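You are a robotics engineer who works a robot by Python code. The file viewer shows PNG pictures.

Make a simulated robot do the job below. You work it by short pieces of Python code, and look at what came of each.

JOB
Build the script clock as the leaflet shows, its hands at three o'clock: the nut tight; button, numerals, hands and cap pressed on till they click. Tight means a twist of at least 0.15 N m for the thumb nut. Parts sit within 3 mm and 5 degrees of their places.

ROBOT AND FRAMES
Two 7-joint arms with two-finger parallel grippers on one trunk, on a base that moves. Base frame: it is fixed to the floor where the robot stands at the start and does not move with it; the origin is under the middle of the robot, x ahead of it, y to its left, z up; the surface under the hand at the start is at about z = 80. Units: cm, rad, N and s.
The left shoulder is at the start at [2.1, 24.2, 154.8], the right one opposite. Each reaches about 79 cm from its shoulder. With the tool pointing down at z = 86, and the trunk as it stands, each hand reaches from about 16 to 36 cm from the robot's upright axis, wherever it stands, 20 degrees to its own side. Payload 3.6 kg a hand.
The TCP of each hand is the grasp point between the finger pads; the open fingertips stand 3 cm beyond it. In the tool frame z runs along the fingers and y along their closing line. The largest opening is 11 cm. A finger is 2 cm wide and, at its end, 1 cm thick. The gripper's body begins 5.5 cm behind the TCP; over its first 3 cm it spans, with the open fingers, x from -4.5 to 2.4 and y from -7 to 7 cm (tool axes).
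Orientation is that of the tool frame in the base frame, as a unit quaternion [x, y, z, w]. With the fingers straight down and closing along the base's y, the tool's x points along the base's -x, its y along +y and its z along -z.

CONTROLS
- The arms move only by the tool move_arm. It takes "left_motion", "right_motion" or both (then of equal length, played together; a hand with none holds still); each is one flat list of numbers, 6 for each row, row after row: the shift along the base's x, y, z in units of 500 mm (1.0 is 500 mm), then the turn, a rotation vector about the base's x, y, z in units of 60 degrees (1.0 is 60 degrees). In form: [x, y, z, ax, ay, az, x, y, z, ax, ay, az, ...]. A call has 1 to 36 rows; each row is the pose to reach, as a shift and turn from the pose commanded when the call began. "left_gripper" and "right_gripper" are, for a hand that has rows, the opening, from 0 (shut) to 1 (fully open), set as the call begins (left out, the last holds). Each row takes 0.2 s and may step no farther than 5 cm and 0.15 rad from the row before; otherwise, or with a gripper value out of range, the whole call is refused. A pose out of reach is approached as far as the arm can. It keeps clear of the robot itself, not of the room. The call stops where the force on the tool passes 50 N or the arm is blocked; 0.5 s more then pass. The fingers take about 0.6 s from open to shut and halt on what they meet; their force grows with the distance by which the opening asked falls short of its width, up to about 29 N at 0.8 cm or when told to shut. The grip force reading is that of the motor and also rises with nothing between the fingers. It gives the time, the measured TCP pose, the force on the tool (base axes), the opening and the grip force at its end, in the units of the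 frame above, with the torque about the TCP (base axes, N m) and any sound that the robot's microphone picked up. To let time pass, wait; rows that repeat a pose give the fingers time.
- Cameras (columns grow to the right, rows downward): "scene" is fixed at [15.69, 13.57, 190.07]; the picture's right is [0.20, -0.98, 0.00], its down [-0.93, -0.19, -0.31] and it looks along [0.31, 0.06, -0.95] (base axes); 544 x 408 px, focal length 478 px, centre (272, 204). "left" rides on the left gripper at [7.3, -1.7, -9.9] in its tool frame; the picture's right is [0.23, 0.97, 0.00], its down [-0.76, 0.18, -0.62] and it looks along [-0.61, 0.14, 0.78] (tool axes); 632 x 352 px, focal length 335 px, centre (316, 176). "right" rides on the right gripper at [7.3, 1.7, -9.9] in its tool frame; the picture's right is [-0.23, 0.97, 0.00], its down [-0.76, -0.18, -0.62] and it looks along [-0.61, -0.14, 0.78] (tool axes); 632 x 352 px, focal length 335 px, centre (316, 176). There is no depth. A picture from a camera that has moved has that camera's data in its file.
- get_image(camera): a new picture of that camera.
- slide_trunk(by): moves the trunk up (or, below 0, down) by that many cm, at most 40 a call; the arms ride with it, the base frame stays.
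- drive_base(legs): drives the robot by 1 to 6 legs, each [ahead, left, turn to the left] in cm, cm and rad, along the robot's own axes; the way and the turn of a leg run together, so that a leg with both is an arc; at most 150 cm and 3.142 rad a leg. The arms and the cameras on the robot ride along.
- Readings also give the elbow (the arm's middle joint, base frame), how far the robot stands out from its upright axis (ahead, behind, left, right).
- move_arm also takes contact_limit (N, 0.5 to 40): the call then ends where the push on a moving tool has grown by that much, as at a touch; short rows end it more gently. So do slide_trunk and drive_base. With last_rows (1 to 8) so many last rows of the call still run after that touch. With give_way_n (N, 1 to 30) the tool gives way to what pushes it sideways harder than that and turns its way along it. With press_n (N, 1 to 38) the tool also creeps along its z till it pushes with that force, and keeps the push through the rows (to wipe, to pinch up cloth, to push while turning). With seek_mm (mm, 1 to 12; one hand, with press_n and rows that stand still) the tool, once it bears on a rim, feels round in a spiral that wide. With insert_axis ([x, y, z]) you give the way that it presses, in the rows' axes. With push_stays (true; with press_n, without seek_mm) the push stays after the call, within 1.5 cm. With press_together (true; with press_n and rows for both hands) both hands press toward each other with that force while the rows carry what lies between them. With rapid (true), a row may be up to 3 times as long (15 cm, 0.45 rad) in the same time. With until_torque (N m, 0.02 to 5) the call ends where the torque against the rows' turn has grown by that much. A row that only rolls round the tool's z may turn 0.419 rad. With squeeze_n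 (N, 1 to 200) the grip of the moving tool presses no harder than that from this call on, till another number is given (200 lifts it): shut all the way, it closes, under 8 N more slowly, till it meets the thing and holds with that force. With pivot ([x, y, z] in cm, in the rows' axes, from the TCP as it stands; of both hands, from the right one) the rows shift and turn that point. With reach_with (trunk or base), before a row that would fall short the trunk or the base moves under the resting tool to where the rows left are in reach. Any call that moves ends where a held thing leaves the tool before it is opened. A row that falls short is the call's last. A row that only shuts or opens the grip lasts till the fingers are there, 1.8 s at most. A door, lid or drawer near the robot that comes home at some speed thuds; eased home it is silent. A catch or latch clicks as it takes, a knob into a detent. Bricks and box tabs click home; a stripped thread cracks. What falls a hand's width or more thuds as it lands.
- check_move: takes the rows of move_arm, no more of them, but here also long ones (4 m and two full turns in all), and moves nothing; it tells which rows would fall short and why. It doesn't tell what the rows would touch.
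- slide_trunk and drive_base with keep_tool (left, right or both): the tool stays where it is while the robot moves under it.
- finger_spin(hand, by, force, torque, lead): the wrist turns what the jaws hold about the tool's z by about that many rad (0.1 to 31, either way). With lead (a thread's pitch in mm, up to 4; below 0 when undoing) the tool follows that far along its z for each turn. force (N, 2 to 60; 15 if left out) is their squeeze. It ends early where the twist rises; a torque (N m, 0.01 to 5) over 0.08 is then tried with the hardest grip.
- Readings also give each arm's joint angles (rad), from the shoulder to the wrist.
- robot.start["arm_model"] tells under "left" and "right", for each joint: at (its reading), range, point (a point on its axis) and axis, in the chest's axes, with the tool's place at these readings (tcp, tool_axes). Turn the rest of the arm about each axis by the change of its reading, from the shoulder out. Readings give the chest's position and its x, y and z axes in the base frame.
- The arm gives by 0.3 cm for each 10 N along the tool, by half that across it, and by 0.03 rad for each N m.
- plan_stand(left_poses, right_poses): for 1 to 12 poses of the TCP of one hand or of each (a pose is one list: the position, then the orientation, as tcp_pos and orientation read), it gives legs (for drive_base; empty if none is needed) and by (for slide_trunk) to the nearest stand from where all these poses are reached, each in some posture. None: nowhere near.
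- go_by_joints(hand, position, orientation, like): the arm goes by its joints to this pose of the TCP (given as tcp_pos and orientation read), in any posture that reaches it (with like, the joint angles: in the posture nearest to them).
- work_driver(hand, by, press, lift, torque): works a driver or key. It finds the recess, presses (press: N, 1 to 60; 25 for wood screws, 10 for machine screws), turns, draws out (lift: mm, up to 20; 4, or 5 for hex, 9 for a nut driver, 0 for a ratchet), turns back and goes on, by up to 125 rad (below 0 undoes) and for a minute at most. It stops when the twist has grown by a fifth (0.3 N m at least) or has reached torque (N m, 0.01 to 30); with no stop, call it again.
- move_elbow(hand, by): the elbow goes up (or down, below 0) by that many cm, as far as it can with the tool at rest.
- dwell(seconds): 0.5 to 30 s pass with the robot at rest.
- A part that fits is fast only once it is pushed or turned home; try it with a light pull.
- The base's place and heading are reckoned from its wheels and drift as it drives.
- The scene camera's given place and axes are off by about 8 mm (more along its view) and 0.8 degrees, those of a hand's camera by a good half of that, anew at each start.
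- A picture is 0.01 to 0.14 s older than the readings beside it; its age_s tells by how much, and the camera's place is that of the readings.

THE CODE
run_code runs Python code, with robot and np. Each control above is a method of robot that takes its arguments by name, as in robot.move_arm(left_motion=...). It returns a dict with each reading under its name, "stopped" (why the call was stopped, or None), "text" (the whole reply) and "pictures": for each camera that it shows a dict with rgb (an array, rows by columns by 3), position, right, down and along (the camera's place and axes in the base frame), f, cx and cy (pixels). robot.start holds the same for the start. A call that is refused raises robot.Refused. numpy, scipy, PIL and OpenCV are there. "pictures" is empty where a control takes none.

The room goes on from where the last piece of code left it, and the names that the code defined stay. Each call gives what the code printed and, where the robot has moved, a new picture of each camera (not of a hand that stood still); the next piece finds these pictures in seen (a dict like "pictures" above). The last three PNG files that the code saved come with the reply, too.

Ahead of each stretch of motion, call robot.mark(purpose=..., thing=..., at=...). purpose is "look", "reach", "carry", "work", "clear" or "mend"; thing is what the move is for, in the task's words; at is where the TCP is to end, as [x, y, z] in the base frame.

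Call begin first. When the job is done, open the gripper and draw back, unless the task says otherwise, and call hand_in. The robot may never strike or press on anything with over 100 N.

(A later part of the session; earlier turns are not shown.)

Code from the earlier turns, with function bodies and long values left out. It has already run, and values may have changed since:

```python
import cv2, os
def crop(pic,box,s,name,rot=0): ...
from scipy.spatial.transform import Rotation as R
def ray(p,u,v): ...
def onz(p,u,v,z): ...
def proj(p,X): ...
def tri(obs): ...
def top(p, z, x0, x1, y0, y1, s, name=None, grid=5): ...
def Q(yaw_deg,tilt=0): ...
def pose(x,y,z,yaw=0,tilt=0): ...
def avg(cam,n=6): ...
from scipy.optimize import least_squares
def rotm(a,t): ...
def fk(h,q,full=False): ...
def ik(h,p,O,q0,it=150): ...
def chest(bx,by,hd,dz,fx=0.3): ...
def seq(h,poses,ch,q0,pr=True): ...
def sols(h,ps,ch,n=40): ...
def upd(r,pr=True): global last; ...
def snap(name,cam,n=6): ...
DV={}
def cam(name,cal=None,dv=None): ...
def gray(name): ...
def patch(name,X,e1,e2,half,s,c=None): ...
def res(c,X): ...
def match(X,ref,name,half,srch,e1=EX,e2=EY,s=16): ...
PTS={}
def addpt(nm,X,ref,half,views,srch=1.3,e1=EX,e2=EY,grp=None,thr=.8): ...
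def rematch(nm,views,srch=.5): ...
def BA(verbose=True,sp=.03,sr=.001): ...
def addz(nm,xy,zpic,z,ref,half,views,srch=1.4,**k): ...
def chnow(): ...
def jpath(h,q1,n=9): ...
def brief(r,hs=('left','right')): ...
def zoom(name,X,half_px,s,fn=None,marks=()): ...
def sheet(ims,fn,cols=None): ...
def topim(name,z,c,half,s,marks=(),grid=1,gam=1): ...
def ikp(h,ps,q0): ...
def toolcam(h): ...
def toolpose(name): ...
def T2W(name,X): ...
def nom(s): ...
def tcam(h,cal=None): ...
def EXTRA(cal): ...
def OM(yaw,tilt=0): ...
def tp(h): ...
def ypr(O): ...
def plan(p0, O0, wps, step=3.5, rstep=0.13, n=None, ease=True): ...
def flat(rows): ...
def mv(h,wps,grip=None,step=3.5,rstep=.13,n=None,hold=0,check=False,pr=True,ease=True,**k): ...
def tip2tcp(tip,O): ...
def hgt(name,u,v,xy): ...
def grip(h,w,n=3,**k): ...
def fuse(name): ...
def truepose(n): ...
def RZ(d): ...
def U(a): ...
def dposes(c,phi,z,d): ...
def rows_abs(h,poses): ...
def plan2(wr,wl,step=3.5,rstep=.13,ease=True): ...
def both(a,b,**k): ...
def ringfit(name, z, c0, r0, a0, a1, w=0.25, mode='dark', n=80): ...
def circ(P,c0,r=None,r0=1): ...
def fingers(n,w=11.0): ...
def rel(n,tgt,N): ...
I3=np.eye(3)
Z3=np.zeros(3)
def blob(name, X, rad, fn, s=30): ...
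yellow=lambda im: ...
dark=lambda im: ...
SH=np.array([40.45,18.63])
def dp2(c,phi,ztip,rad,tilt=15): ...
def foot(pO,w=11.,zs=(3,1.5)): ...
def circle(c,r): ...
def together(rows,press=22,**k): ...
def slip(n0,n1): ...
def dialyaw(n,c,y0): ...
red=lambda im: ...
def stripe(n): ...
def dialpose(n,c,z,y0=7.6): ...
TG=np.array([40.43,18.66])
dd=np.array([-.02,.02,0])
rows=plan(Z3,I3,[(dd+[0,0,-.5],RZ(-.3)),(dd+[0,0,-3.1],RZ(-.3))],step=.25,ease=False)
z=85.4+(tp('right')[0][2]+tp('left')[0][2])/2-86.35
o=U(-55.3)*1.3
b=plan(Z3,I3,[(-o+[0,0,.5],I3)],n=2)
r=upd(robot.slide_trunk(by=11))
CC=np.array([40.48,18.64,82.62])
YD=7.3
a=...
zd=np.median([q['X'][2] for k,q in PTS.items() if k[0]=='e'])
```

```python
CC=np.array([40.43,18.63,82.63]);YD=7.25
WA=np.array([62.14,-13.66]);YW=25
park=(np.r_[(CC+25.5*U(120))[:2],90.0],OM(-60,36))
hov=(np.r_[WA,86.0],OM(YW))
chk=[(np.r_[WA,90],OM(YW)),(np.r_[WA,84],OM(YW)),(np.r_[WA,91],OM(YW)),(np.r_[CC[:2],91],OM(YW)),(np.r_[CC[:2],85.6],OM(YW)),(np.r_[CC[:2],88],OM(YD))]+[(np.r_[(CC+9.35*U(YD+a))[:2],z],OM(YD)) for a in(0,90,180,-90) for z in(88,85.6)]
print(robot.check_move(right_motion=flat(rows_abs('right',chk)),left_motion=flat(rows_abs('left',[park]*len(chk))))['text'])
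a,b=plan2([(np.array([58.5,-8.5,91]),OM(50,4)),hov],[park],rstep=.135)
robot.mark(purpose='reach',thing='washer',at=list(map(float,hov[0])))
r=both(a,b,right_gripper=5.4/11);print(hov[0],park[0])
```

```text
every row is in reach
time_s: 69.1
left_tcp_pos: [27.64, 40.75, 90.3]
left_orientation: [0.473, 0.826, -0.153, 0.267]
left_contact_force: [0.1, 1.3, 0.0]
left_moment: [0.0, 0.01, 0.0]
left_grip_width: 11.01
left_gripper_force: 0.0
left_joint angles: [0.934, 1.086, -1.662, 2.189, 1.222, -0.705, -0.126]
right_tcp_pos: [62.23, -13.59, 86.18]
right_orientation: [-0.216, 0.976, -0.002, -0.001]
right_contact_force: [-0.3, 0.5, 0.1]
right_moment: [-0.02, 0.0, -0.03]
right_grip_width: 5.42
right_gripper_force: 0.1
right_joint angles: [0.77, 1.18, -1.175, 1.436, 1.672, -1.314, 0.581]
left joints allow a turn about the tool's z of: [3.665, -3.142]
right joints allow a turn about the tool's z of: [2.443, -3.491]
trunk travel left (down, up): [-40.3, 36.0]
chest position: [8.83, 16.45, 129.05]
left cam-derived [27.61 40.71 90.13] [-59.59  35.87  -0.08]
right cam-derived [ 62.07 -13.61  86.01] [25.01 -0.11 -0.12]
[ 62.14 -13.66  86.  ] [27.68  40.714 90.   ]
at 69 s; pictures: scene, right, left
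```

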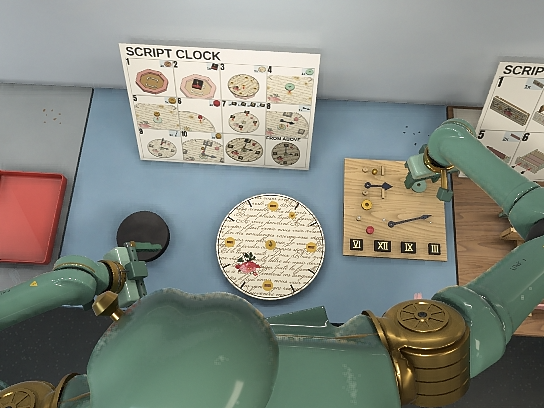

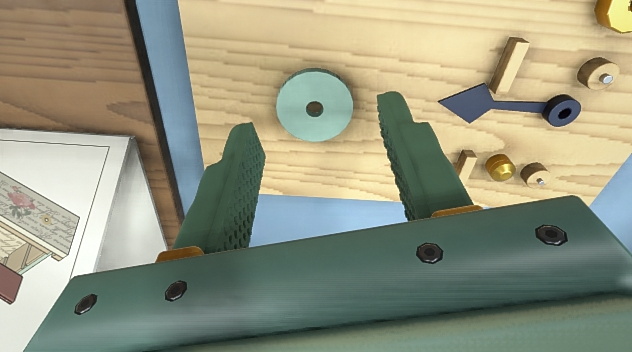

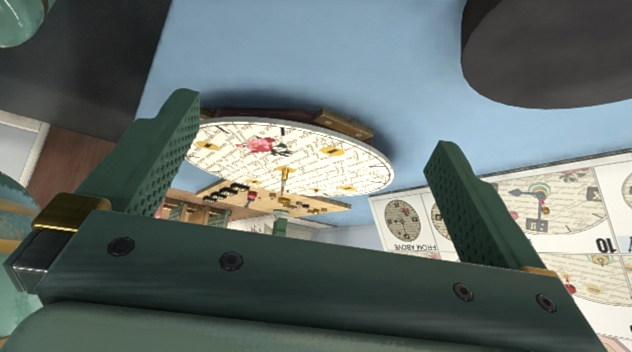

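```python
R20=snap('R20','right');L16=snap('L16','left')
ZB=80.9
def autopts(pref,ref,z,region,views,half=.8,nmax=14,grp=None,srch=.4,thr=.8,md=1.6):
    x0,x1,y0,y1=region;s=16;im=top(cam(ref),z,x0,x1,y0,y1,s);g=cv2.GaussianBlur(im.mean(2).astype(np.float32),(0,0),1.2)
    r_,g_,b_=[im[...,i].astype(float) for i in range(3)]
    ok=((r_>110)&(r_>=g_)&(r_>b_+8)).astype(np.uint8) if grp=='board' else (r_>60).astype(np.uint8)
    for X,rad in AVOID: cv2.circle(ok,(int((y1-X[1])*s),int((x1-X[0])*s)),int(rad*s),0,-1)
    k=int(half*s)*2+3;ok=cv2.erode(ok,np.ones((k,k),np.uint8))
    c=cv2.goodFeaturesToTrack(g,nmax,.02,md*s,mask=ok,blockSize=int(half*s*1.5))
    n=0
    for i,(u,v) in enumerate([] if c is None else c[:,0]):
        addpt(f'{pref}{i}',[x1-(v+.5)/s,y1-(u+.5)/s,z],ref,half,views,srch,grp=grp,thr=thr)
        if len(PTS[f'{pref}{i}']['obs'])<2:PTS.pop(f'{pref}{i}')
        else:n+=1
    return n
AVOID=[((62.14,-13.66),2.3),((54.63,-2),1.6),((57.5,-1.1),1.1),((63.5,-.3),1.1),((63.3,-2.6),1.2),((58.3,-5.2),1.5),((64,-4.5),1.5),((51,-.5),1.1),((48.7,-3.5),1.4)]
print(autopts('g20_','R20',ZB,(54,68,-19,-1),['R0','R1','R2','R3'],grp='board'))
for k in('bw1','bw2','htip','washer'):rematch(k,['R20'],.4)
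for k in PTS:
    if k[0]=='e':rematch(k,['L16'],.5)
BA(sp=.07,sr=.002)
def pr_pose(n):p,O=truepose(n);print(n,'true',p.round(2),ypr(O).round(2),'given',toolpose(n)[0].round(2));return p,O
p,O=pr_pose('R20')
zw=PTS['washer']['X'][2];print(zw)
print(circ(ringfit('R20',zw,WA,1.9,-60,110,.2,'out+'),WA,r0=1.9),circ(ringfit('R20',zw,WA,.43,0,360,.2,'out+'),WA,r0=.43))
sheet([topim('R20',zw,WA,3,100),zoom('R20',[61,-3,81.3],75,4)],'a.png')
```

```text
3
left [ 0.003 -0.002  0.007 -0.193 -0.191 -0.888] +- [0.001 0.001 0.001 0.029 0.03  0.039]
right [ 0.004  0.007  0.004 -0.191  0.066 -0.282] +- [0.002 0.001 0.001 0.029 0.031 0.036]
scene [0.    0.001 0.014 0.457 0.24  0.257] +- [0.003 0.002 0.001 0.214 0.328 0.087]
odo [-0.044 -0.119 -0.003] +- [0.076 0.102 0.002]
{'board': np.float64(80.86), 'brk': np.float64(81.12), 'case': np.float64(82.02), 'dial': np.float64(82.83), 'dial2': np.float64(82.6), 'jig': np.float64(80.71), 'num': np.float64(81.75), 'table': np.float64(79.85)}
L1 n26 0.06; S0 n30 0.09; L2 n26 0.05; L3 n19 0.05; S1 n27 0.10; L0 n31 0.10; R1 n22 0.13; L5 n4 0.08; R0 n15 0.10; R3 n8 0.19; R20 n6 0.15; R2 n14 0.09; R4 n2 0.05; R6 n3 0.15; R7 n3 0.13; R5 n2 0.10; S4 n4 0.21; R8 n1 0.03; R9 n3 0.15; S15 n13 0.07; R19 n21 0.05; L15 n21 0.05; L16 n20 0.07
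R20 true [ 62.07 -13.56  86.15] [25.13 -0.07 -0.14] given [ 62.07 -13.61  86.01]
81.37139393576065
(array([ 62.183, -13.654,   1.932]), np.float64(0.0444578660933701), 79) (array([ 62.12 , -13.682,   0.429]), np.float64(0.004842767063580972), 80)
at 69 s; pictures: a.png
```

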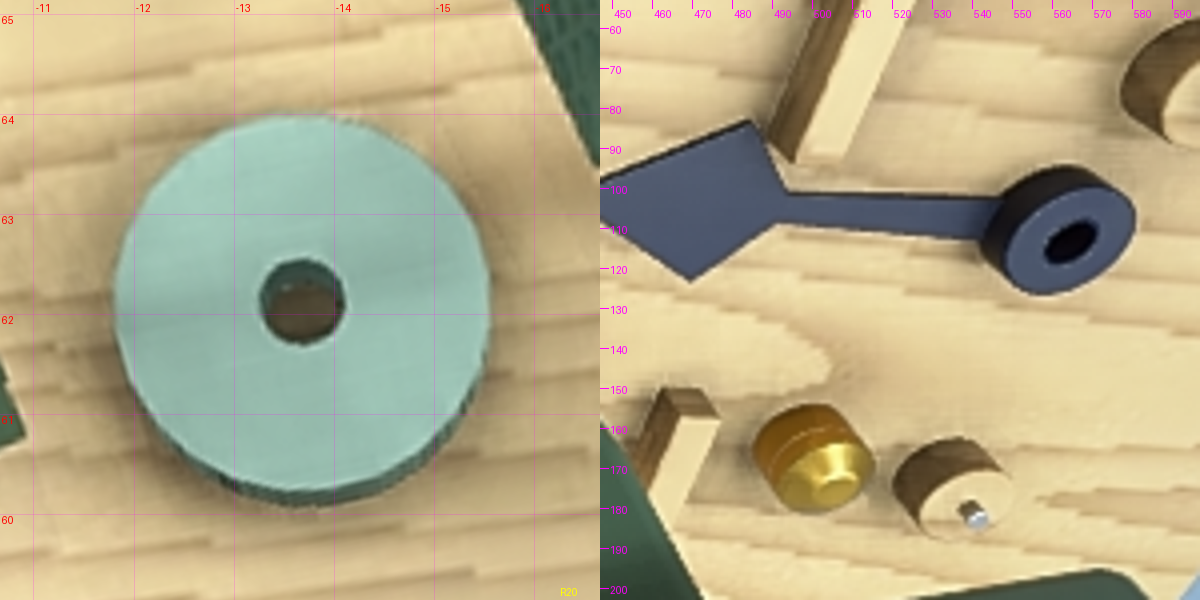

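```python
ZB=80.86
def shift(h,wps,grip=None,step=1.2,n=None,ease=True,hold=0,pr=True,**k):
    # wps: list of (shift, turn matrix), from the commanded pose
    rows=plan(Z3,I3,[(np.array(w[0],float),w[1]) for w in wps],step,n=n,ease=ease);rows=np.vstack([rows]+[rows[-1:]]*hold)
    a={h+'_motion':flat(rows)}
    if grip is not None:a[h+'_gripper']=float(grip/11.)
    r=robot.move_arm(**a,**k)
    return sb(r,h) if pr else upd(r,False)
def sb(r,h='right'):
    upd(r,False)
    std=('time_s','left_','right_','left joints','right joints','trunk travel','robot x','stands out','chest ')
    print('t',r['time_s'],'tcp',r[h+'_tcp_pos'],'F',r[h+'_contact_force'],r.get(h+'_mean force',''),'M',r[h+'_moment'],'grip',r[h+'_grip_width'],r[h+'_gripper_force'],'q7',r[h+'_joint angles'][6])
    for l in r['text'].split('\n'):
        if not l.startswith(std):print('  >>',l)
    return r
def goto_from(n,tgt,Ot):
    p,O=truepose(n);return np.array(tgt,float)-p,Ot@O.T
tgt=[62.12,-13.68,ZB+3.08]
robot.mark(purpose='reach',thing='washer',at=tgt)
r=shift('right',[goto_from('R20',tgt,OM(YW))],step=.6,contact_limit=3)
r=shift('right',[(Z3,I3)],grip=0,n=1,squeeze_n=20)
```

```text
t 70.9 tcp [62.02, -13.93, 83.99] F [-0.3, -0.9, 2.3]  M [-0.04, 0.03, 0.02] grip 5.41 0.1 q7 0.543
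  >> stopped in row 5 (right hand): the force on the tool changed by as much as was asked; the commanded pose now lies on the row's line, as far along as the tool got
t 71.7 tcp [62.05, -13.9, 83.98] F [0.8, -0.2, -0.4] [0.07, -0.44, 1.33] M [0.0, 0.05, 0.02] grip 3.71 20.3 q7 0.539
at 72 s; pictures: scene, right
```

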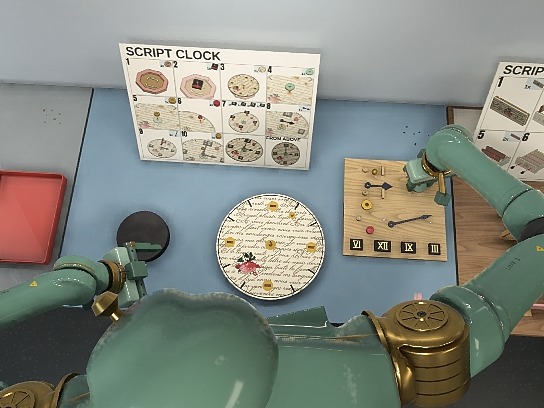

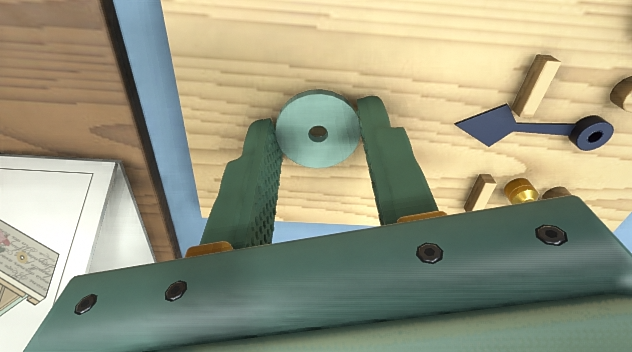

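```python
def locate(n,pref,sp=.08,sr=.0025,srch=.45,keep=False,pr=True):
    # fit one view's pose to the mapped points
    DV.pop(n,None);ob=[]
    for k,q in PTS.items():
        if not pref(k) or len(q['obs'])<2:continue
        rematch(k,[n],srch)
        if n in q['obs']:
            ob.append((q['X'],q['obs'][n]))
            if not keep:q['obs'].pop(n)
    if len(ob)<2:print(n,'only',len(ob),'points');return truepose(n)
    X=np.array([a for a,b in ob]);uv=np.array([b for a,b in ob])
    def f(d):
        o=((proj(cam(n,None,{n:d}),X)-uv)/.35).ravel();o=np.sign(o)*np.sqrt(4*np.log1p(o*o/4));return np.r_[o,d[:3]/sr,d[3:]/sp]
    s=least_squares(f,np.zeros(6),x_scale=[sr]*3+[sp]*3);DV[n]=s.x
    p,O=truepose(n)
    if pr:print(n,len(ob),'pts, res %.2f'%np.median(np.linalg.norm(proj(cam(n),X)-uv,axis=1)),'true',p.round(2),ypr(O).round(2),'given',toolpose(n)[0].round(2))
    return p,O
ONB=lambda k:k[:2] in('bw','g2') or k in('htip','bc2') or k[0]=='g'
OND=lambda k:k[0]=='e'
R21=snap('R21','right');p,O=locate('R21',ONB,keep=True)
hw=circ(ringfit('R21',81.37,WA,.43,0,360,.3,'out+'),WA,r0=.43);print(hw)
hw=circ(ringfit('R21',81.37,hw[0],.43,0,360,.15,'out+'),WA,r0=.43);print(hw)
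wa_t=O.T@(np.r_[hw[0][:2],81.37]-p);print('washer top in tool',wa_t)
Oc=OM(YW);tg=np.r_[CC[:2],87.0]-Oc@wa_t
d,Rr=goto_from('R21',tg,Oc)
robot.mark(purpose='carry',thing='washer',at=list(map(float,tg)))
r=shift('right',[([0,0,2.5],I3),(d*[.5,.5,0]+[0,0,6.8],Rr),(d,Rr)],step=3.2)
```

```text
R21 3 pts, res 0.12 true [ 62.   -13.75  84.03] [24.97  0.05  0.11] given [ 61.96 -13.84  83.89]
(array([ 62.152, -13.686,   0.432]), np.float64(0.00467748920654007), 80)
(array([ 62.152, -13.687,   0.431]), np.float64(0.0008758523539235119), 80)
washer top in tool [-0.16  -0.007  2.665]
t 75.3 tcp [40.3, 18.61, 89.74] F [-0.2, 0.1, -0.1]  M [-0.02, 0.0, -0.06] grip 3.69 17.4 q7 1.995
at 75 s; pictures: scene, right
```

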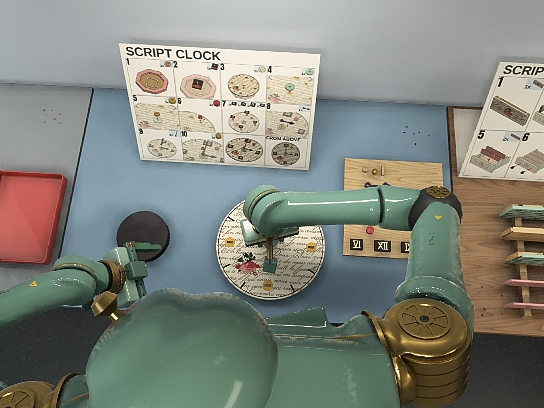

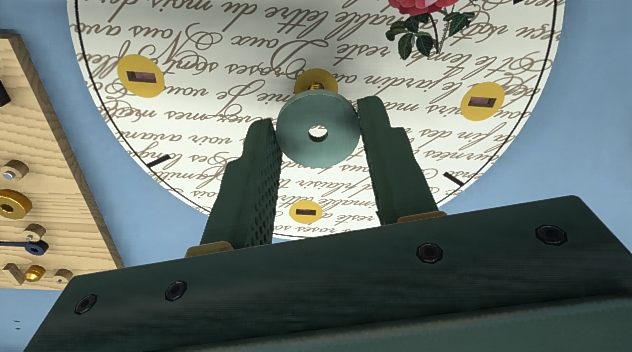

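```python
R22=snap('R22','right');L17=snap('L17','left')
ZD=82.6
locate('R22',OND,keep=True);locate('L17',OND,keep=True)
AVOID=[(CC[:2],3.0)]
print(autopts('ex','R22',ZD,(33,50,7,30),['R19','L15'],half=.9,nmax=24,grp='dial2',thr=.75,md=2))
BA(sp=.07,sr=.002)
ims=[zoom(n,[*CC[:2],84.3],hp,s,marks=[[[*CC[:2],z]] for z in(82.6,83.87,84.6,85.27,85.8)]) for n,hp,s in(('R19',22,14),('L15',22,14),('L16',22,14),('L17',31,10))]
sheet(ims,'a.png',2)
for n in('R19','L15','R22'):print(n,circ(ringfit(n,ZD,CC,12.02,0,360,.22,n=300),CC,r0=12.02))
```

```text
R22 6 pts, res 0.24 true [40.34 18.59 89.81] [25.02 -0.07 -0.11] given [40.27 18.59 89.78]
L17 19 pts, res 0.10 true [27.62 40.78 90.16] [-59.67  35.87   0.05] given [27.6  40.74 90.13]
22
left [ 0.003 -0.002  0.008 -0.194 -0.192 -0.894] +- [0.001 0.001 0.001 0.028 0.028 0.039]
right [ 0.004  0.006  0.004 -0.183  0.068 -0.288] +- [0.001 0.001 0.001 0.026 0.026 0.035]
scene [0.    0.001 0.014 0.46  0.264 0.239] +- [0.003 0.002 0.001 0.209 0.324 0.085]
odo [-0.057 -0.132 -0.003] +- [0.074 0.1   0.002]
{'board': np.float64(80.83), 'brk': np.float64(81.12), 'case': np.float64(82.01), 'dial': np.float64(82.83), 'dial2': np.float64(82.6), 'jig': np.float64(80.67), 'num': np.float64(81.73), 'table': np.float64(79.84)}
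L1 n26 0.06; S0 n30 0.09; L2 n26 0.05; L3 n19 0.05; S1 n27 0.10; L0 n31 0.10; R1 n22 0.14; L5 n4 0.08; R0 n15 0.11; R3 n8 0.19; R20 n6 0.06; R2 n14 0.09; R21 n3 0.09; R4 n2 0.05; R6 n3 0.16; R7 n3 0.13; R5 n2 0.10; S4 n4 0.21; R8 n1 0.04; R9 n3 0.15; S15 n13 0.10; R19 n43 0.05; L15 n41 0.05; L16 n20 0.09; R22 n28 0.04; L17 n19 0.08
R19 (array([40.422, 18.6  , 12.013]), np.float64(0.008973562190272233), 271)
L15 (array([40.415, 18.602, 12.016]), np.float64(0.011579594936256044), 277)
R22 (array([40.412, 18.605, 12.023]), np.float64(0.007393792901102536), 162)
at 75 s; pictures: a.png
```

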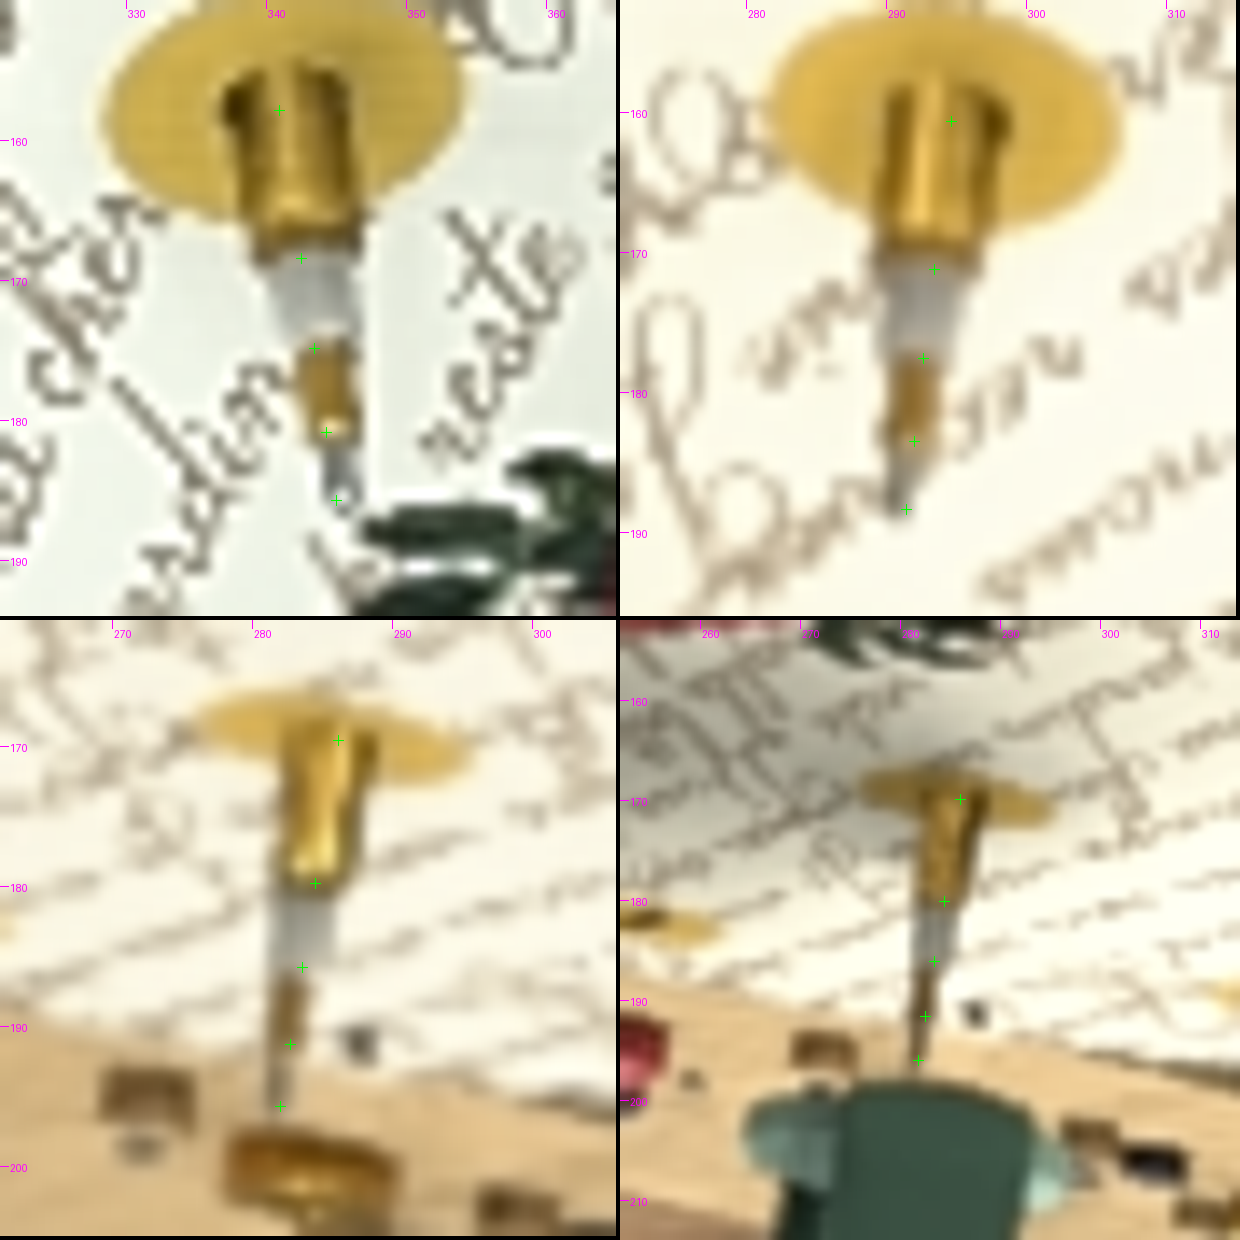

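```python
SX=np.array([40.375,18.585]);CC=np.array([40.415,18.602,ZD])
def ring3(c,r,n=40): return np.array(c)+r*np.array([U(a) for a in np.linspace(0,360,n)])
def inhand(n,guess_t,r,mode,a0=0,a1=360,w=.15):
    p,O=truepose(n);X=p+O@guess_t
    c=circ(ringfit(n,X[2],X,r,a0,a1,w,mode),X,r0=r);return np.r_[c[0][:2],X[2]],c[0][2],c[1]
p,O=pr_pose('R22')
X,rr,e=inhand('R22',wa_t,.43,'out-',110,260);print(p+O@wa_t,X,rr,e)
sheet([zoom('R22',[*SX,85.6],45,9,marks=[ring3([*SX,82.6],.39),ring3(p+O@wa_t,.43),ring3(p+O@wa_t,1.86)]),zoom('L17',[*SX,85.6],27,15,marks=[ring3(p+O@wa_t,1.86),ring3(p+O@wa_t-[0,0,.5],1.86),[[*SX,82.6],[*SX,85.9]]])],'a.png')
```

```text
R22 true [40.33 18.59 89.79] [24.98 -0.06 -0.1 ] given [40.27 18.59 89.78]
[40.474 18.651 87.124] [40.482 18.644 87.124] 0.4323633623981274 0.0176670844847239
at 75 s; pictures: a.png
```

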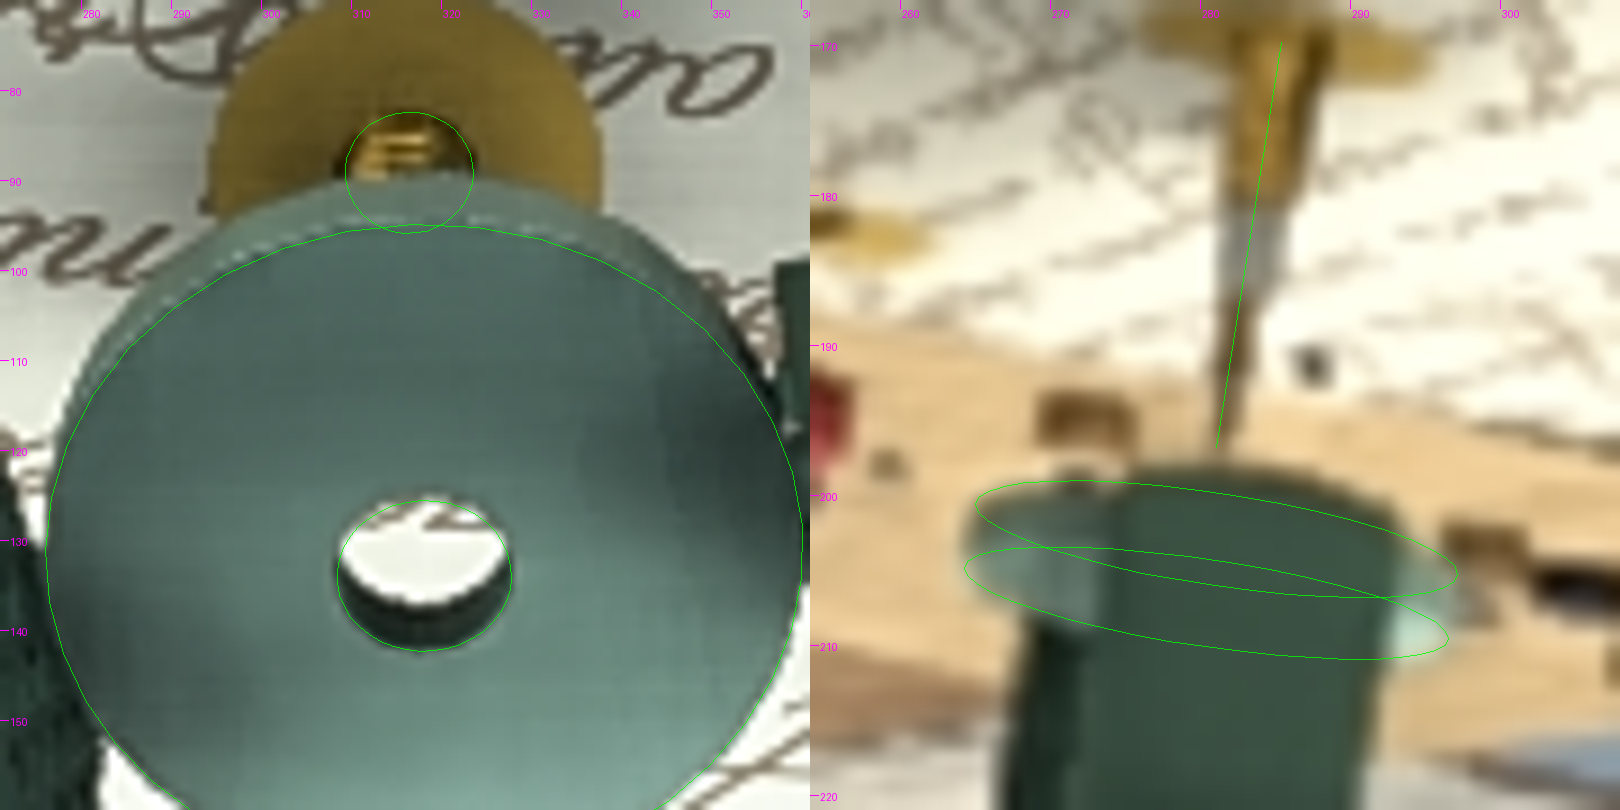

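```python
SX=np.array([40.385,18.585]);dd=np.r_[SX-[40.48,18.645],0]
robot.mark(purpose='carry',thing='washer',at=[40.24,18.53,85.75])
r=shift('right',[(dd+[0,0,-.6],I3),(dd+[0,0,-4.2],I3)],step=.45,ease=False,contact_limit=3)
snap('R23','right');p,O=locate('R23',OND);print(p+O@wa_t)
```

```text
t 78.1 tcp [40.31, 18.37, 85.77] F [0.2, -0.6, 2.2]  M [0.05, -0.03, 0.02] grip 3.69 17.7 q7 1.888
  >> stopped in row 10 (right hand): the force on the tool changed by as much as was asked; the commanded pose now lies on the row's line, as far along as the tool got
R23 22 pts, res 0.16 true [40.32 18.49 85.76] [24.96 -0.09 -0.05] given [40.25 18.5  85.67]
[40.463 18.546 83.097]
at 78 s; pictures: scene, right
```

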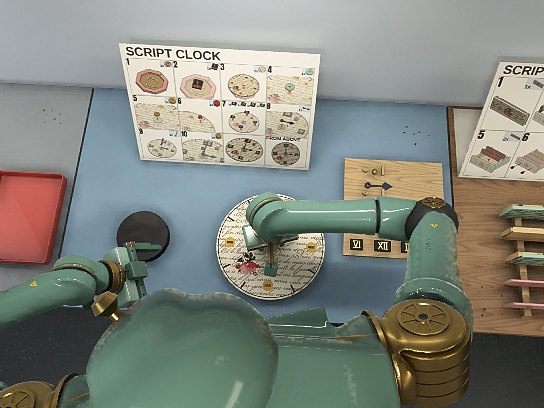

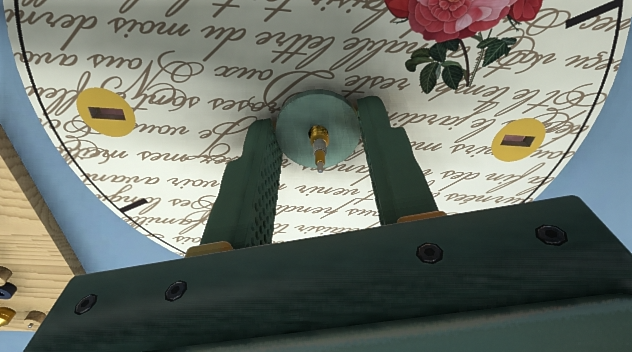

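```python
NU=np.array([54.63,-2.0])
d,Rr=goto_from('R23',[*NU,86.2],OM(YW))
rows=np.vstack([np.zeros((1,6)),plan(Z3,I3,[(np.array([0,0,3.2]),I3),(d*[.4,.4,0]+[0,0,4.6],Rr),(d,Rr)],3.2)])
robot.mark(purpose='reach',thing='thumb nut',at=[*map(float,NU),86.2])
r=sb(robot.move_arm(right_motion=flat(rows),right_gripper=4.4/11))
snap('R24','right')
AVOID=[((54.63,-2),1.6),((57.5,-1.1),1.1),((63.5,-.3),1.1),((63.3,-2.6),1.2),((58.3,-5.2),1.5),((64,-4.5),1.5),((51,-.5),1.1),((48.7,-3.5),1.4),((52,-6.4),.7)]
rematch('nut',['R24'],.4);p,O=locate('R24',ONB,keep=True)
print(autopts('g24_','R24',ZB,(47,62,-16,4),['R0','R1','R2','R3','R20','R21','L0'],grp='board',thr=.75,nmax=20,md=1.3))
BA(sp=.07,sr=.002);pr_pose('R24');print(PTS['nut']['X'])
zn=PTS['nut']['X'][2]
sheet([topim('R24',zn,NU,2,160),topim('R24',81.5,(54,-3),8,40)],'a.png')
```

```text
t 81.4 tcp [54.83, -2.01, 85.98] F [0.4, 0.2, -0.6]  M [0.03, 0.0, 0.01] grip 4.42 0.1 q7 1.096
R24 4 pts, res 0.16 true [54.72 -1.79 86.09] [24.87 -0.23  0.09] given [54.8  -1.85 86.06]
7
left [ 0.003 -0.002  0.007 -0.194 -0.191 -0.893] +- [0.001 0.001 0.001 0.028 0.027 0.039]
right [ 0.004  0.006  0.004 -0.179  0.064 -0.287] +- [0.001 0.001 0.001 0.026 0.026 0.035]
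scene [0.    0.001 0.014 0.459 0.264 0.236] +- [0.003 0.002 0.001 0.208 0.32  0.084]
odo [-0.05  -0.134 -0.003] +- [0.073 0.098 0.002]
{'board': np.float64(80.82), 'brk': np.float64(81.11), 'case': np.float64(82.01), 'dial': np.float64(82.83), 'dial2': np.float64(82.6), 'jig': np.float64(80.66), 'num': np.float64(81.74), 'table': np.float64(79.83)}
L1 n26 0.06; S0 n30 0.09; L2 n26 0.05; L3 n19 0.05; S1 n27 0.10; L0 n34 0.13; R1 n25 0.13; L5 n4 0.08; R0 n18 0.15; R3 n9 0.17; R20 n6 0.06; R2 n15 0.10; R21 n3 0.09; R24 n11 0.06; R4 n2 0.05; R6 n3 0.15; R7 n3 0.13; R5 n2 0.11; S4 n4 0.21; R8 n1 0.04; R9 n3 0.16; S15 n13 0.10; R19 n43 0.05; L15 n41 0.04; L16 n20 0.09; R22 n28 0.04; L17 n19 0.08
R24 true [54.74 -1.82 86.05] [24.99 -0.23  0.1 ] given [54.8  -1.85 86.06]
[54.684 -2.023 81.62 ]
at 81 s; pictures: scene, right, a.png
```

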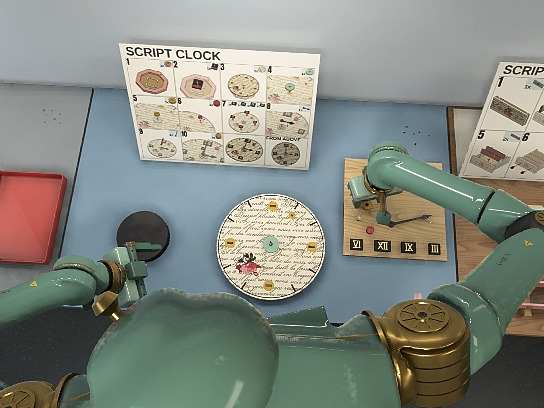

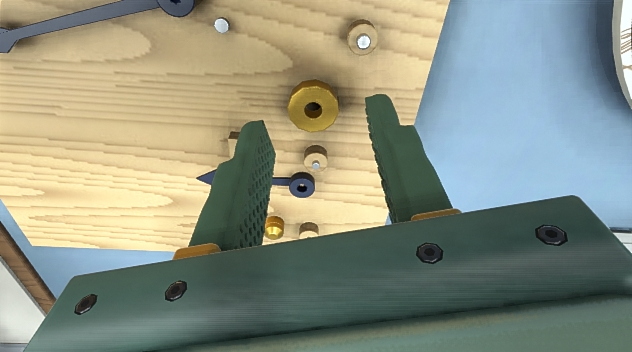

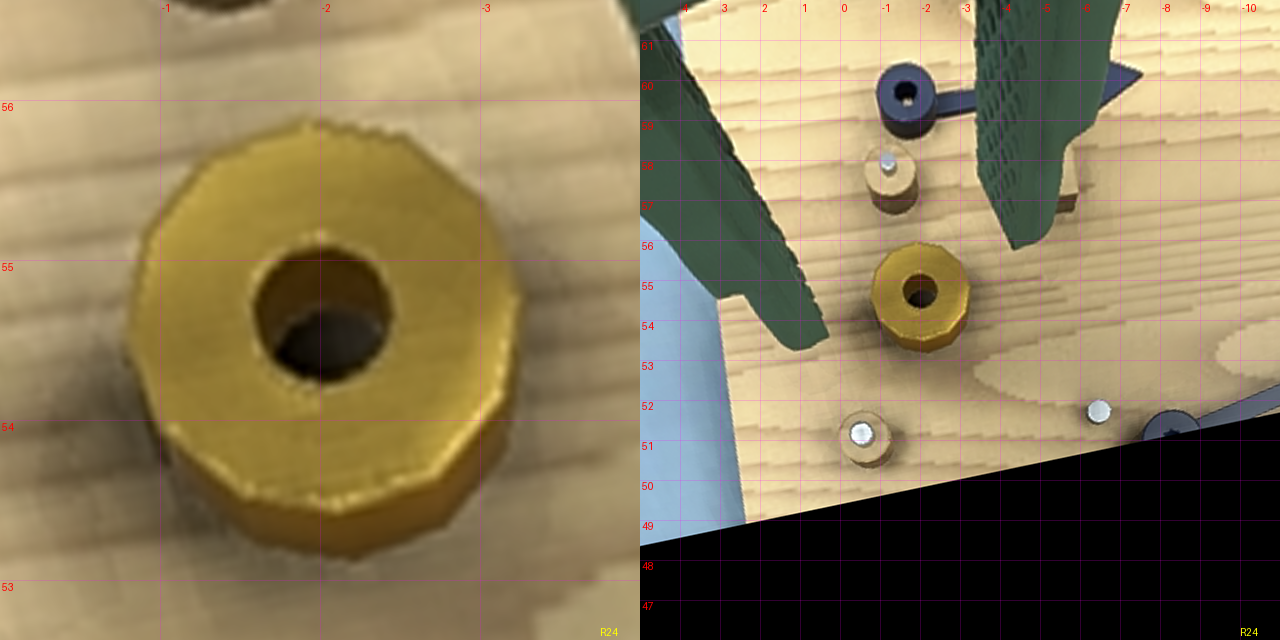

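```python
ZB=80.82;NU=np.array([54.66,-2.01]);tgt=[*map(float,NU),ZB+3.28]
robot.mark(purpose='reach',thing='thumb nut',at=tgt)
r=shift('right',[goto_from('R24',tgt,OM(19.5))],step=.7,grip=3.6)
r=shift('right',[(Z3,I3)],grip=0,n=1,squeeze_n=25)
snap('R25','right');p,O=locate('R25',ONB,keep=True)
nu_t=O.T@(np.r_[NU,81.62]-p)
X,rr,e=inhand('R25',nu_t,.43,'out+',w=.25);nu_t=O.T@(X-p);X,rr,e=inhand('R25',nu_t,.43,'out+');nu_t=O.T@(X-p);print(X,rr,e,nu_t)
sheet([zoom('R25',X,45,9,marks=[ring3(X,.43),ring3(X,1.2)])],'a.png')
```

```text
t 82.6 tcp [54.52, -2.17, 84.24] F [0.2, -0.2, 0.3]  M [-0.01, -0.02, -0.08] grip 3.54 0.1 q7 1.178
t 83.6 tcp [54.48, -2.19, 84.29] F [-0.2, -0.2, 0.8] [-0.2, -0.44, 1.02] M [-0.02, -0.01, -0.01] grip 2.22 23.2 q7 1.178
R25 7 pts, res 0.13 true [54.45 -2.06 84.23] [19.56  0.34 -0.23] given [54.38 -2.05 84.28]
[54.68  -2.002 81.62 ] 0.42889862000573675 0.0020051137116404993 [-0.221 -0.013  2.61 ]
at 84 s; pictures: scene, right, a.png
```

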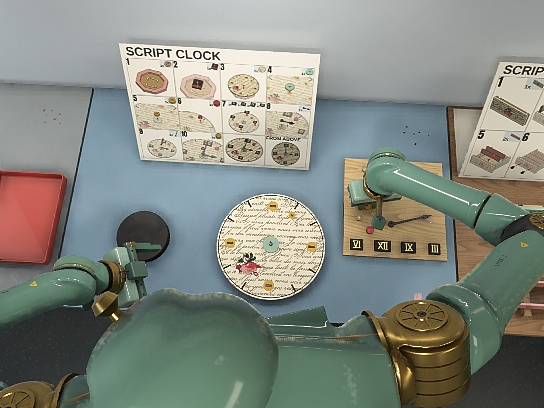

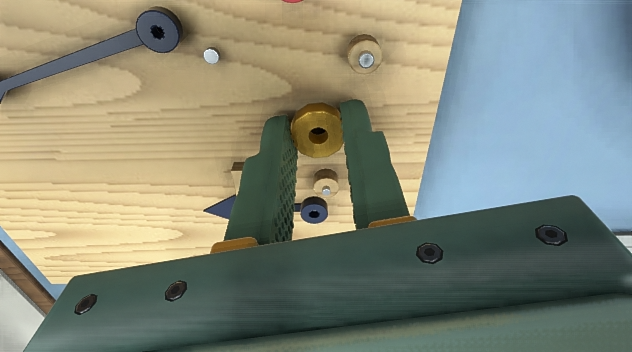

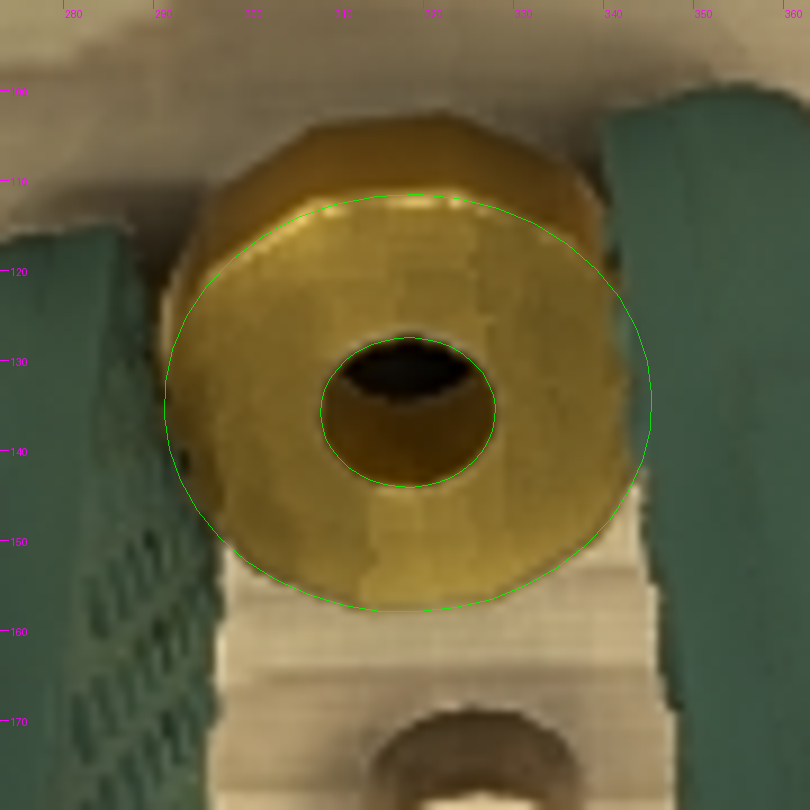

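```python
Oc=OM(85);tg=np.r_[SX,87.1]-Oc@nu_t
d,Rr=goto_from('R25',tg,Oc)
def part(Rr,f): return R.from_rotvec(R.from_matrix(Rr).as_rotvec()*f).as_matrix()
robot.mark(purpose='carry',thing='thumb nut',at=list(map(float,tg)))
r=shift('right',[([0,0,2.2],I3),(d*[.5,.5,0]+[0,0,6.2],part(Rr,.5)),(d,Rr)],step=3.2)
snap('R26','right');snap('L18','left');p,O=locate('R26',OND);locate('L18',OND)
X,rr,e=inhand('R26',nu_t,.43,'out+');print(p+O@nu_t,X,rr,e)
sheet([zoom('R26',[*SX,85.6],50,8,marks=[ring3([*SX,83.1],.39),ring3([*SX,83.95],.39),ring3(p+O@nu_t,.43),ring3(p+O@nu_t,1.2)]),zoom('L18',[*SX,85.6],27,15,marks=[ring3(p+O@nu_t,1.2),ring3(p+O@nu_t-[0,0,.8],1.2),[[*SX,82.6],[*SX,85.9]]])],'a.png')
```

```text
t 86.8 tcp [40.47, 18.2, 89.68] F [-0.4, 0.0, -0.4]  M [-0.01, 0.02, 0.04] grip 2.22 22.6 q7 0.939
R26 17 pts, res 0.24 true [40.52 18.21 89.64] [84.42 -0.1   0.04] given [40.45 18.19 89.69]
L18 37 pts, res 0.31 true [27.83 40.97 90.19] [-60.3   35.82   0.18] given [27.61 40.72 90.14]
[40.554 18.421 87.026] [40.533 18.381 87.026] 0.4689556636025916 0.009897382568676477
at 87 s; pictures: scene, right, a.png
```

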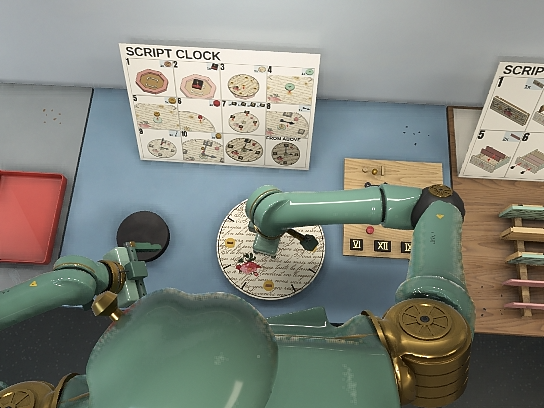

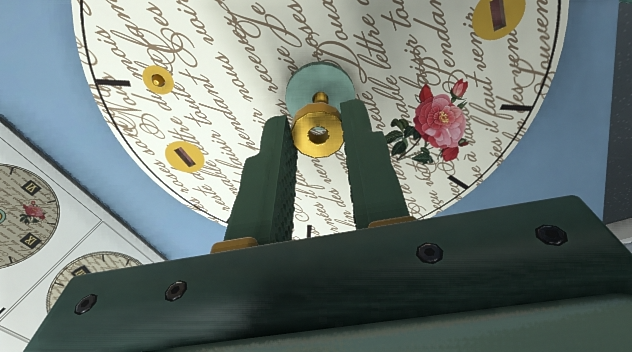

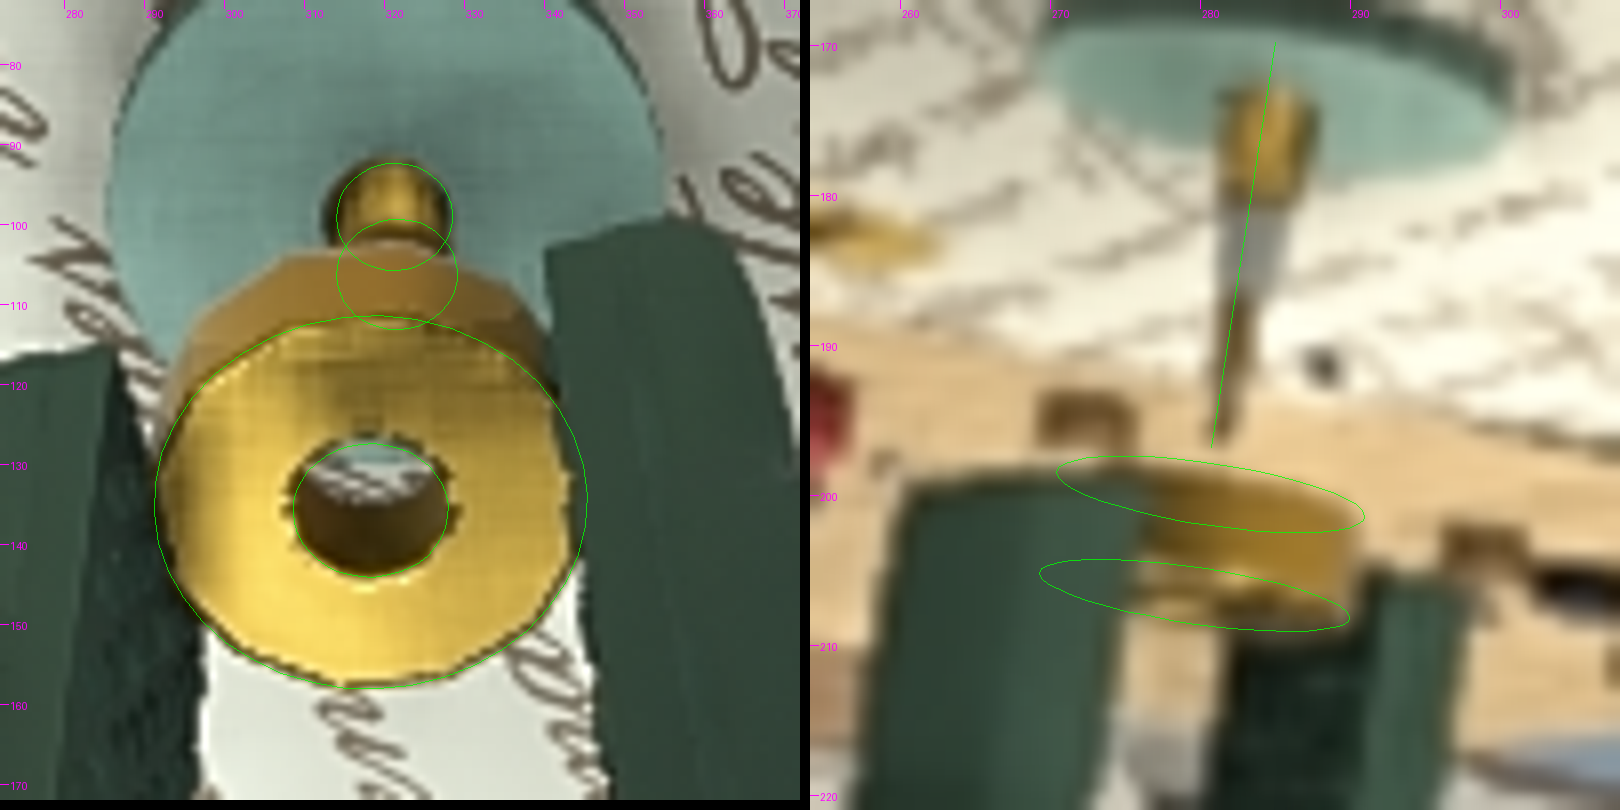

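```python
SX=np.array([40.43,18.6]);dd=np.r_[SX-[40.55,18.41],0]
robot.mark(purpose='carry',thing='thumb nut',at=[40.4,18.4,87.3])
r=shift('right',[(dd+[0,0,-.4],I3),(dd+[0,0,-2.9],I3)],step=.35,ease=False,contact_limit=3)
snap('R27','right');snap('L19','left');p,O=locate('R27',OND);locate('L19',OND);print(p+O@nu_t)
sheet([zoom('R27',[*SX,84.6],50,8,marks=[[[*SX,85.9]],ring3(p+O@nu_t,.43),ring3(p+O@nu_t,1.2)]),zoom('L19',[*SX,84.6],27,15,marks=[ring3(p+O@nu_t,1.2),ring3(p+O@nu_t-[0,0,.8],1.2),[[*SX,82.6],[*SX,85.9]]])],'a.png')
```

```text
t 89.4 tcp [40.36, 18.44, 86.86] F [0.9, 0.9, 0.6]  M [0.0, -0.02, 0.01] grip 2.22 22.8 q7 0.871
  >> stopped in row 9 (right hand): the force on the tool changed by as much as was asked; the commanded pose now lies on the row's line, as far along as the tool got
R27 14 pts, res 0.31 true [40.41 18.45 86.85] [84.37 -0.02  0.08] given [40.36 18.33 86.87]
L19 31 pts, res 0.41 true [27.79 40.97 90.17] [-60.17  35.84   0.21] given [27.6  40.74 90.13]
[40.439 18.663 84.239]
at 89 s; pictures: scene, right, a.png
```

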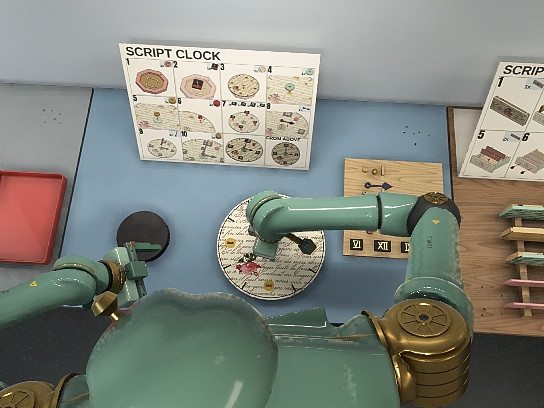

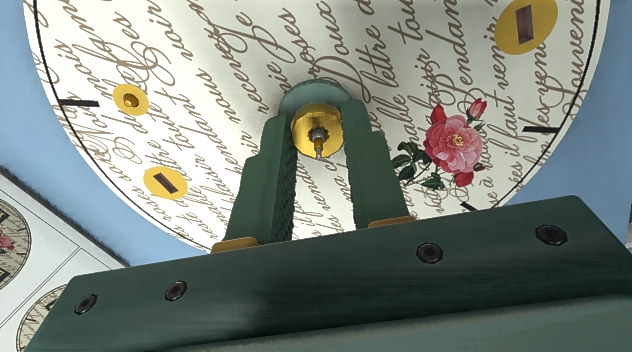

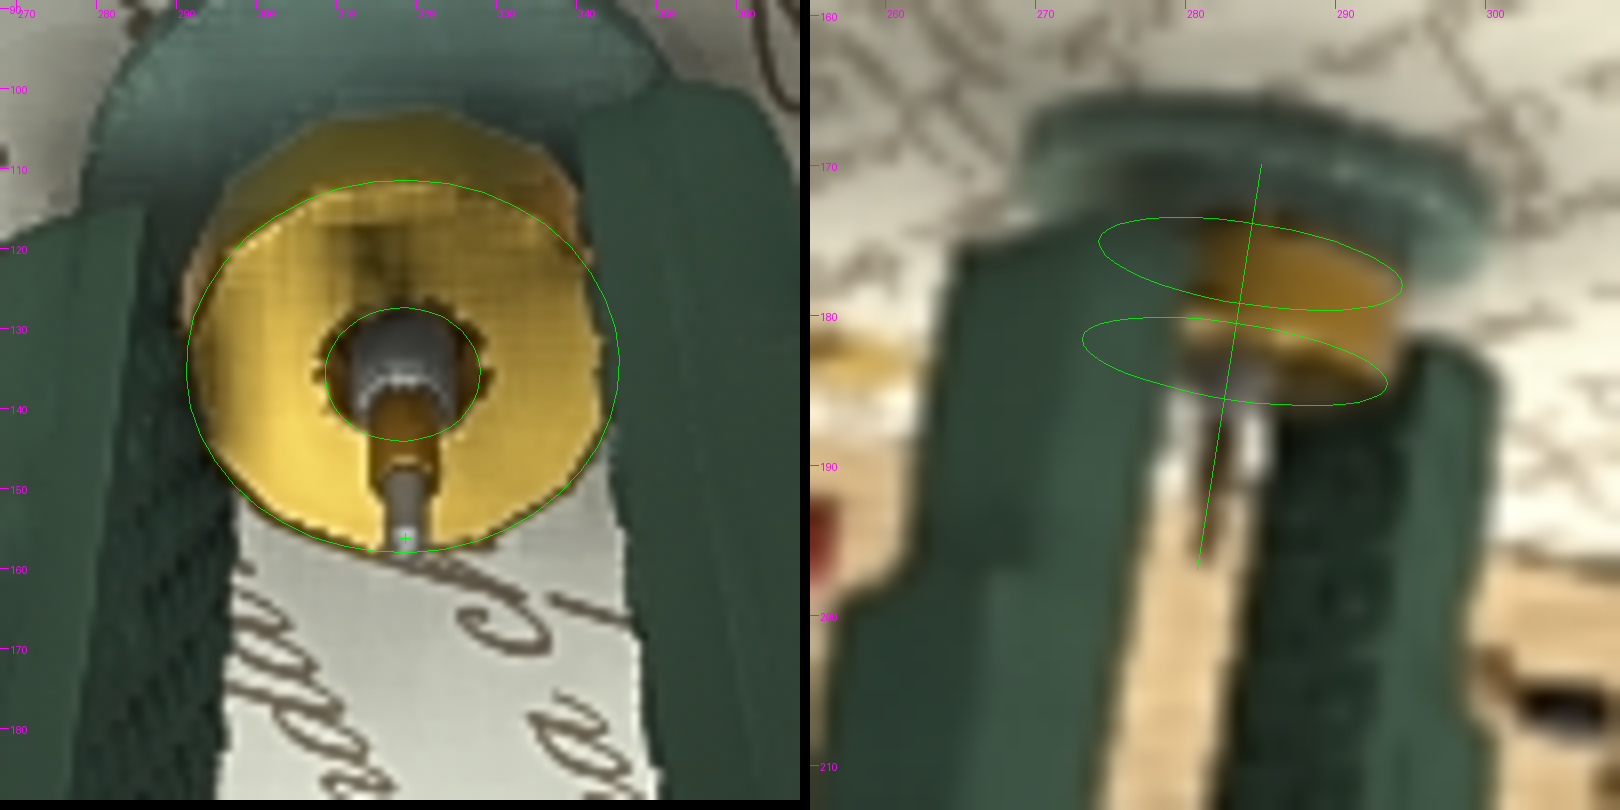

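```python
p,O=truepose('R27');piv=O@nu_t;piv=[float(piv[0]),float(piv[1]),0.]
rows=np.zeros((12,6));rows[:,5]=-np.arange(1,13)*np.radians(8)
robot.mark(purpose='work',thing='thumb nut',at=[40.25,18.65,86.8])
r=sb(robot.move_arm(right_motion=flat(rows),pivot=piv,press_n=4,until_torque=.1))
snap('R28','right');snap('L20','left');p,O=locate('R28',OND);locate('L20',OND);print(p+O@nu_t)
sheet([zoom('R28',[*SX,84.6],50,8,marks=[[[*SX,85.9]],ring3(p+O@nu_t,.43),ring3(p+O@nu_t,1.2)]),zoom('L20',[*SX,84.6],27,15,marks=[ring3(p+O@nu_t,1.2),ring3(p+O@nu_t-[0,0,.8],1.2),[[*SX,82.6],[*SX,85.9]]])],'a.png')
```

```text
t 92.2 tcp [40.22, 18.56, 86.8] F [1.0, -2.3, 3.9]  M [-0.06, 0.01, 0.02] grip 2.22 22.4 q7 2.541
R28 18 pts, res 0.18 true [40.19 18.69 86.82] [-10.9    0.21  -0.13] given [40.26 18.62 86.7 ]
L20 33 pts, res 0.20 true [27.71 40.84 90.21] [-59.97  35.8    0.11] given [27.6  40.7  90.14]
[40.412 18.631 84.215]
at 92 s; pictures: scene, right, a.png
```

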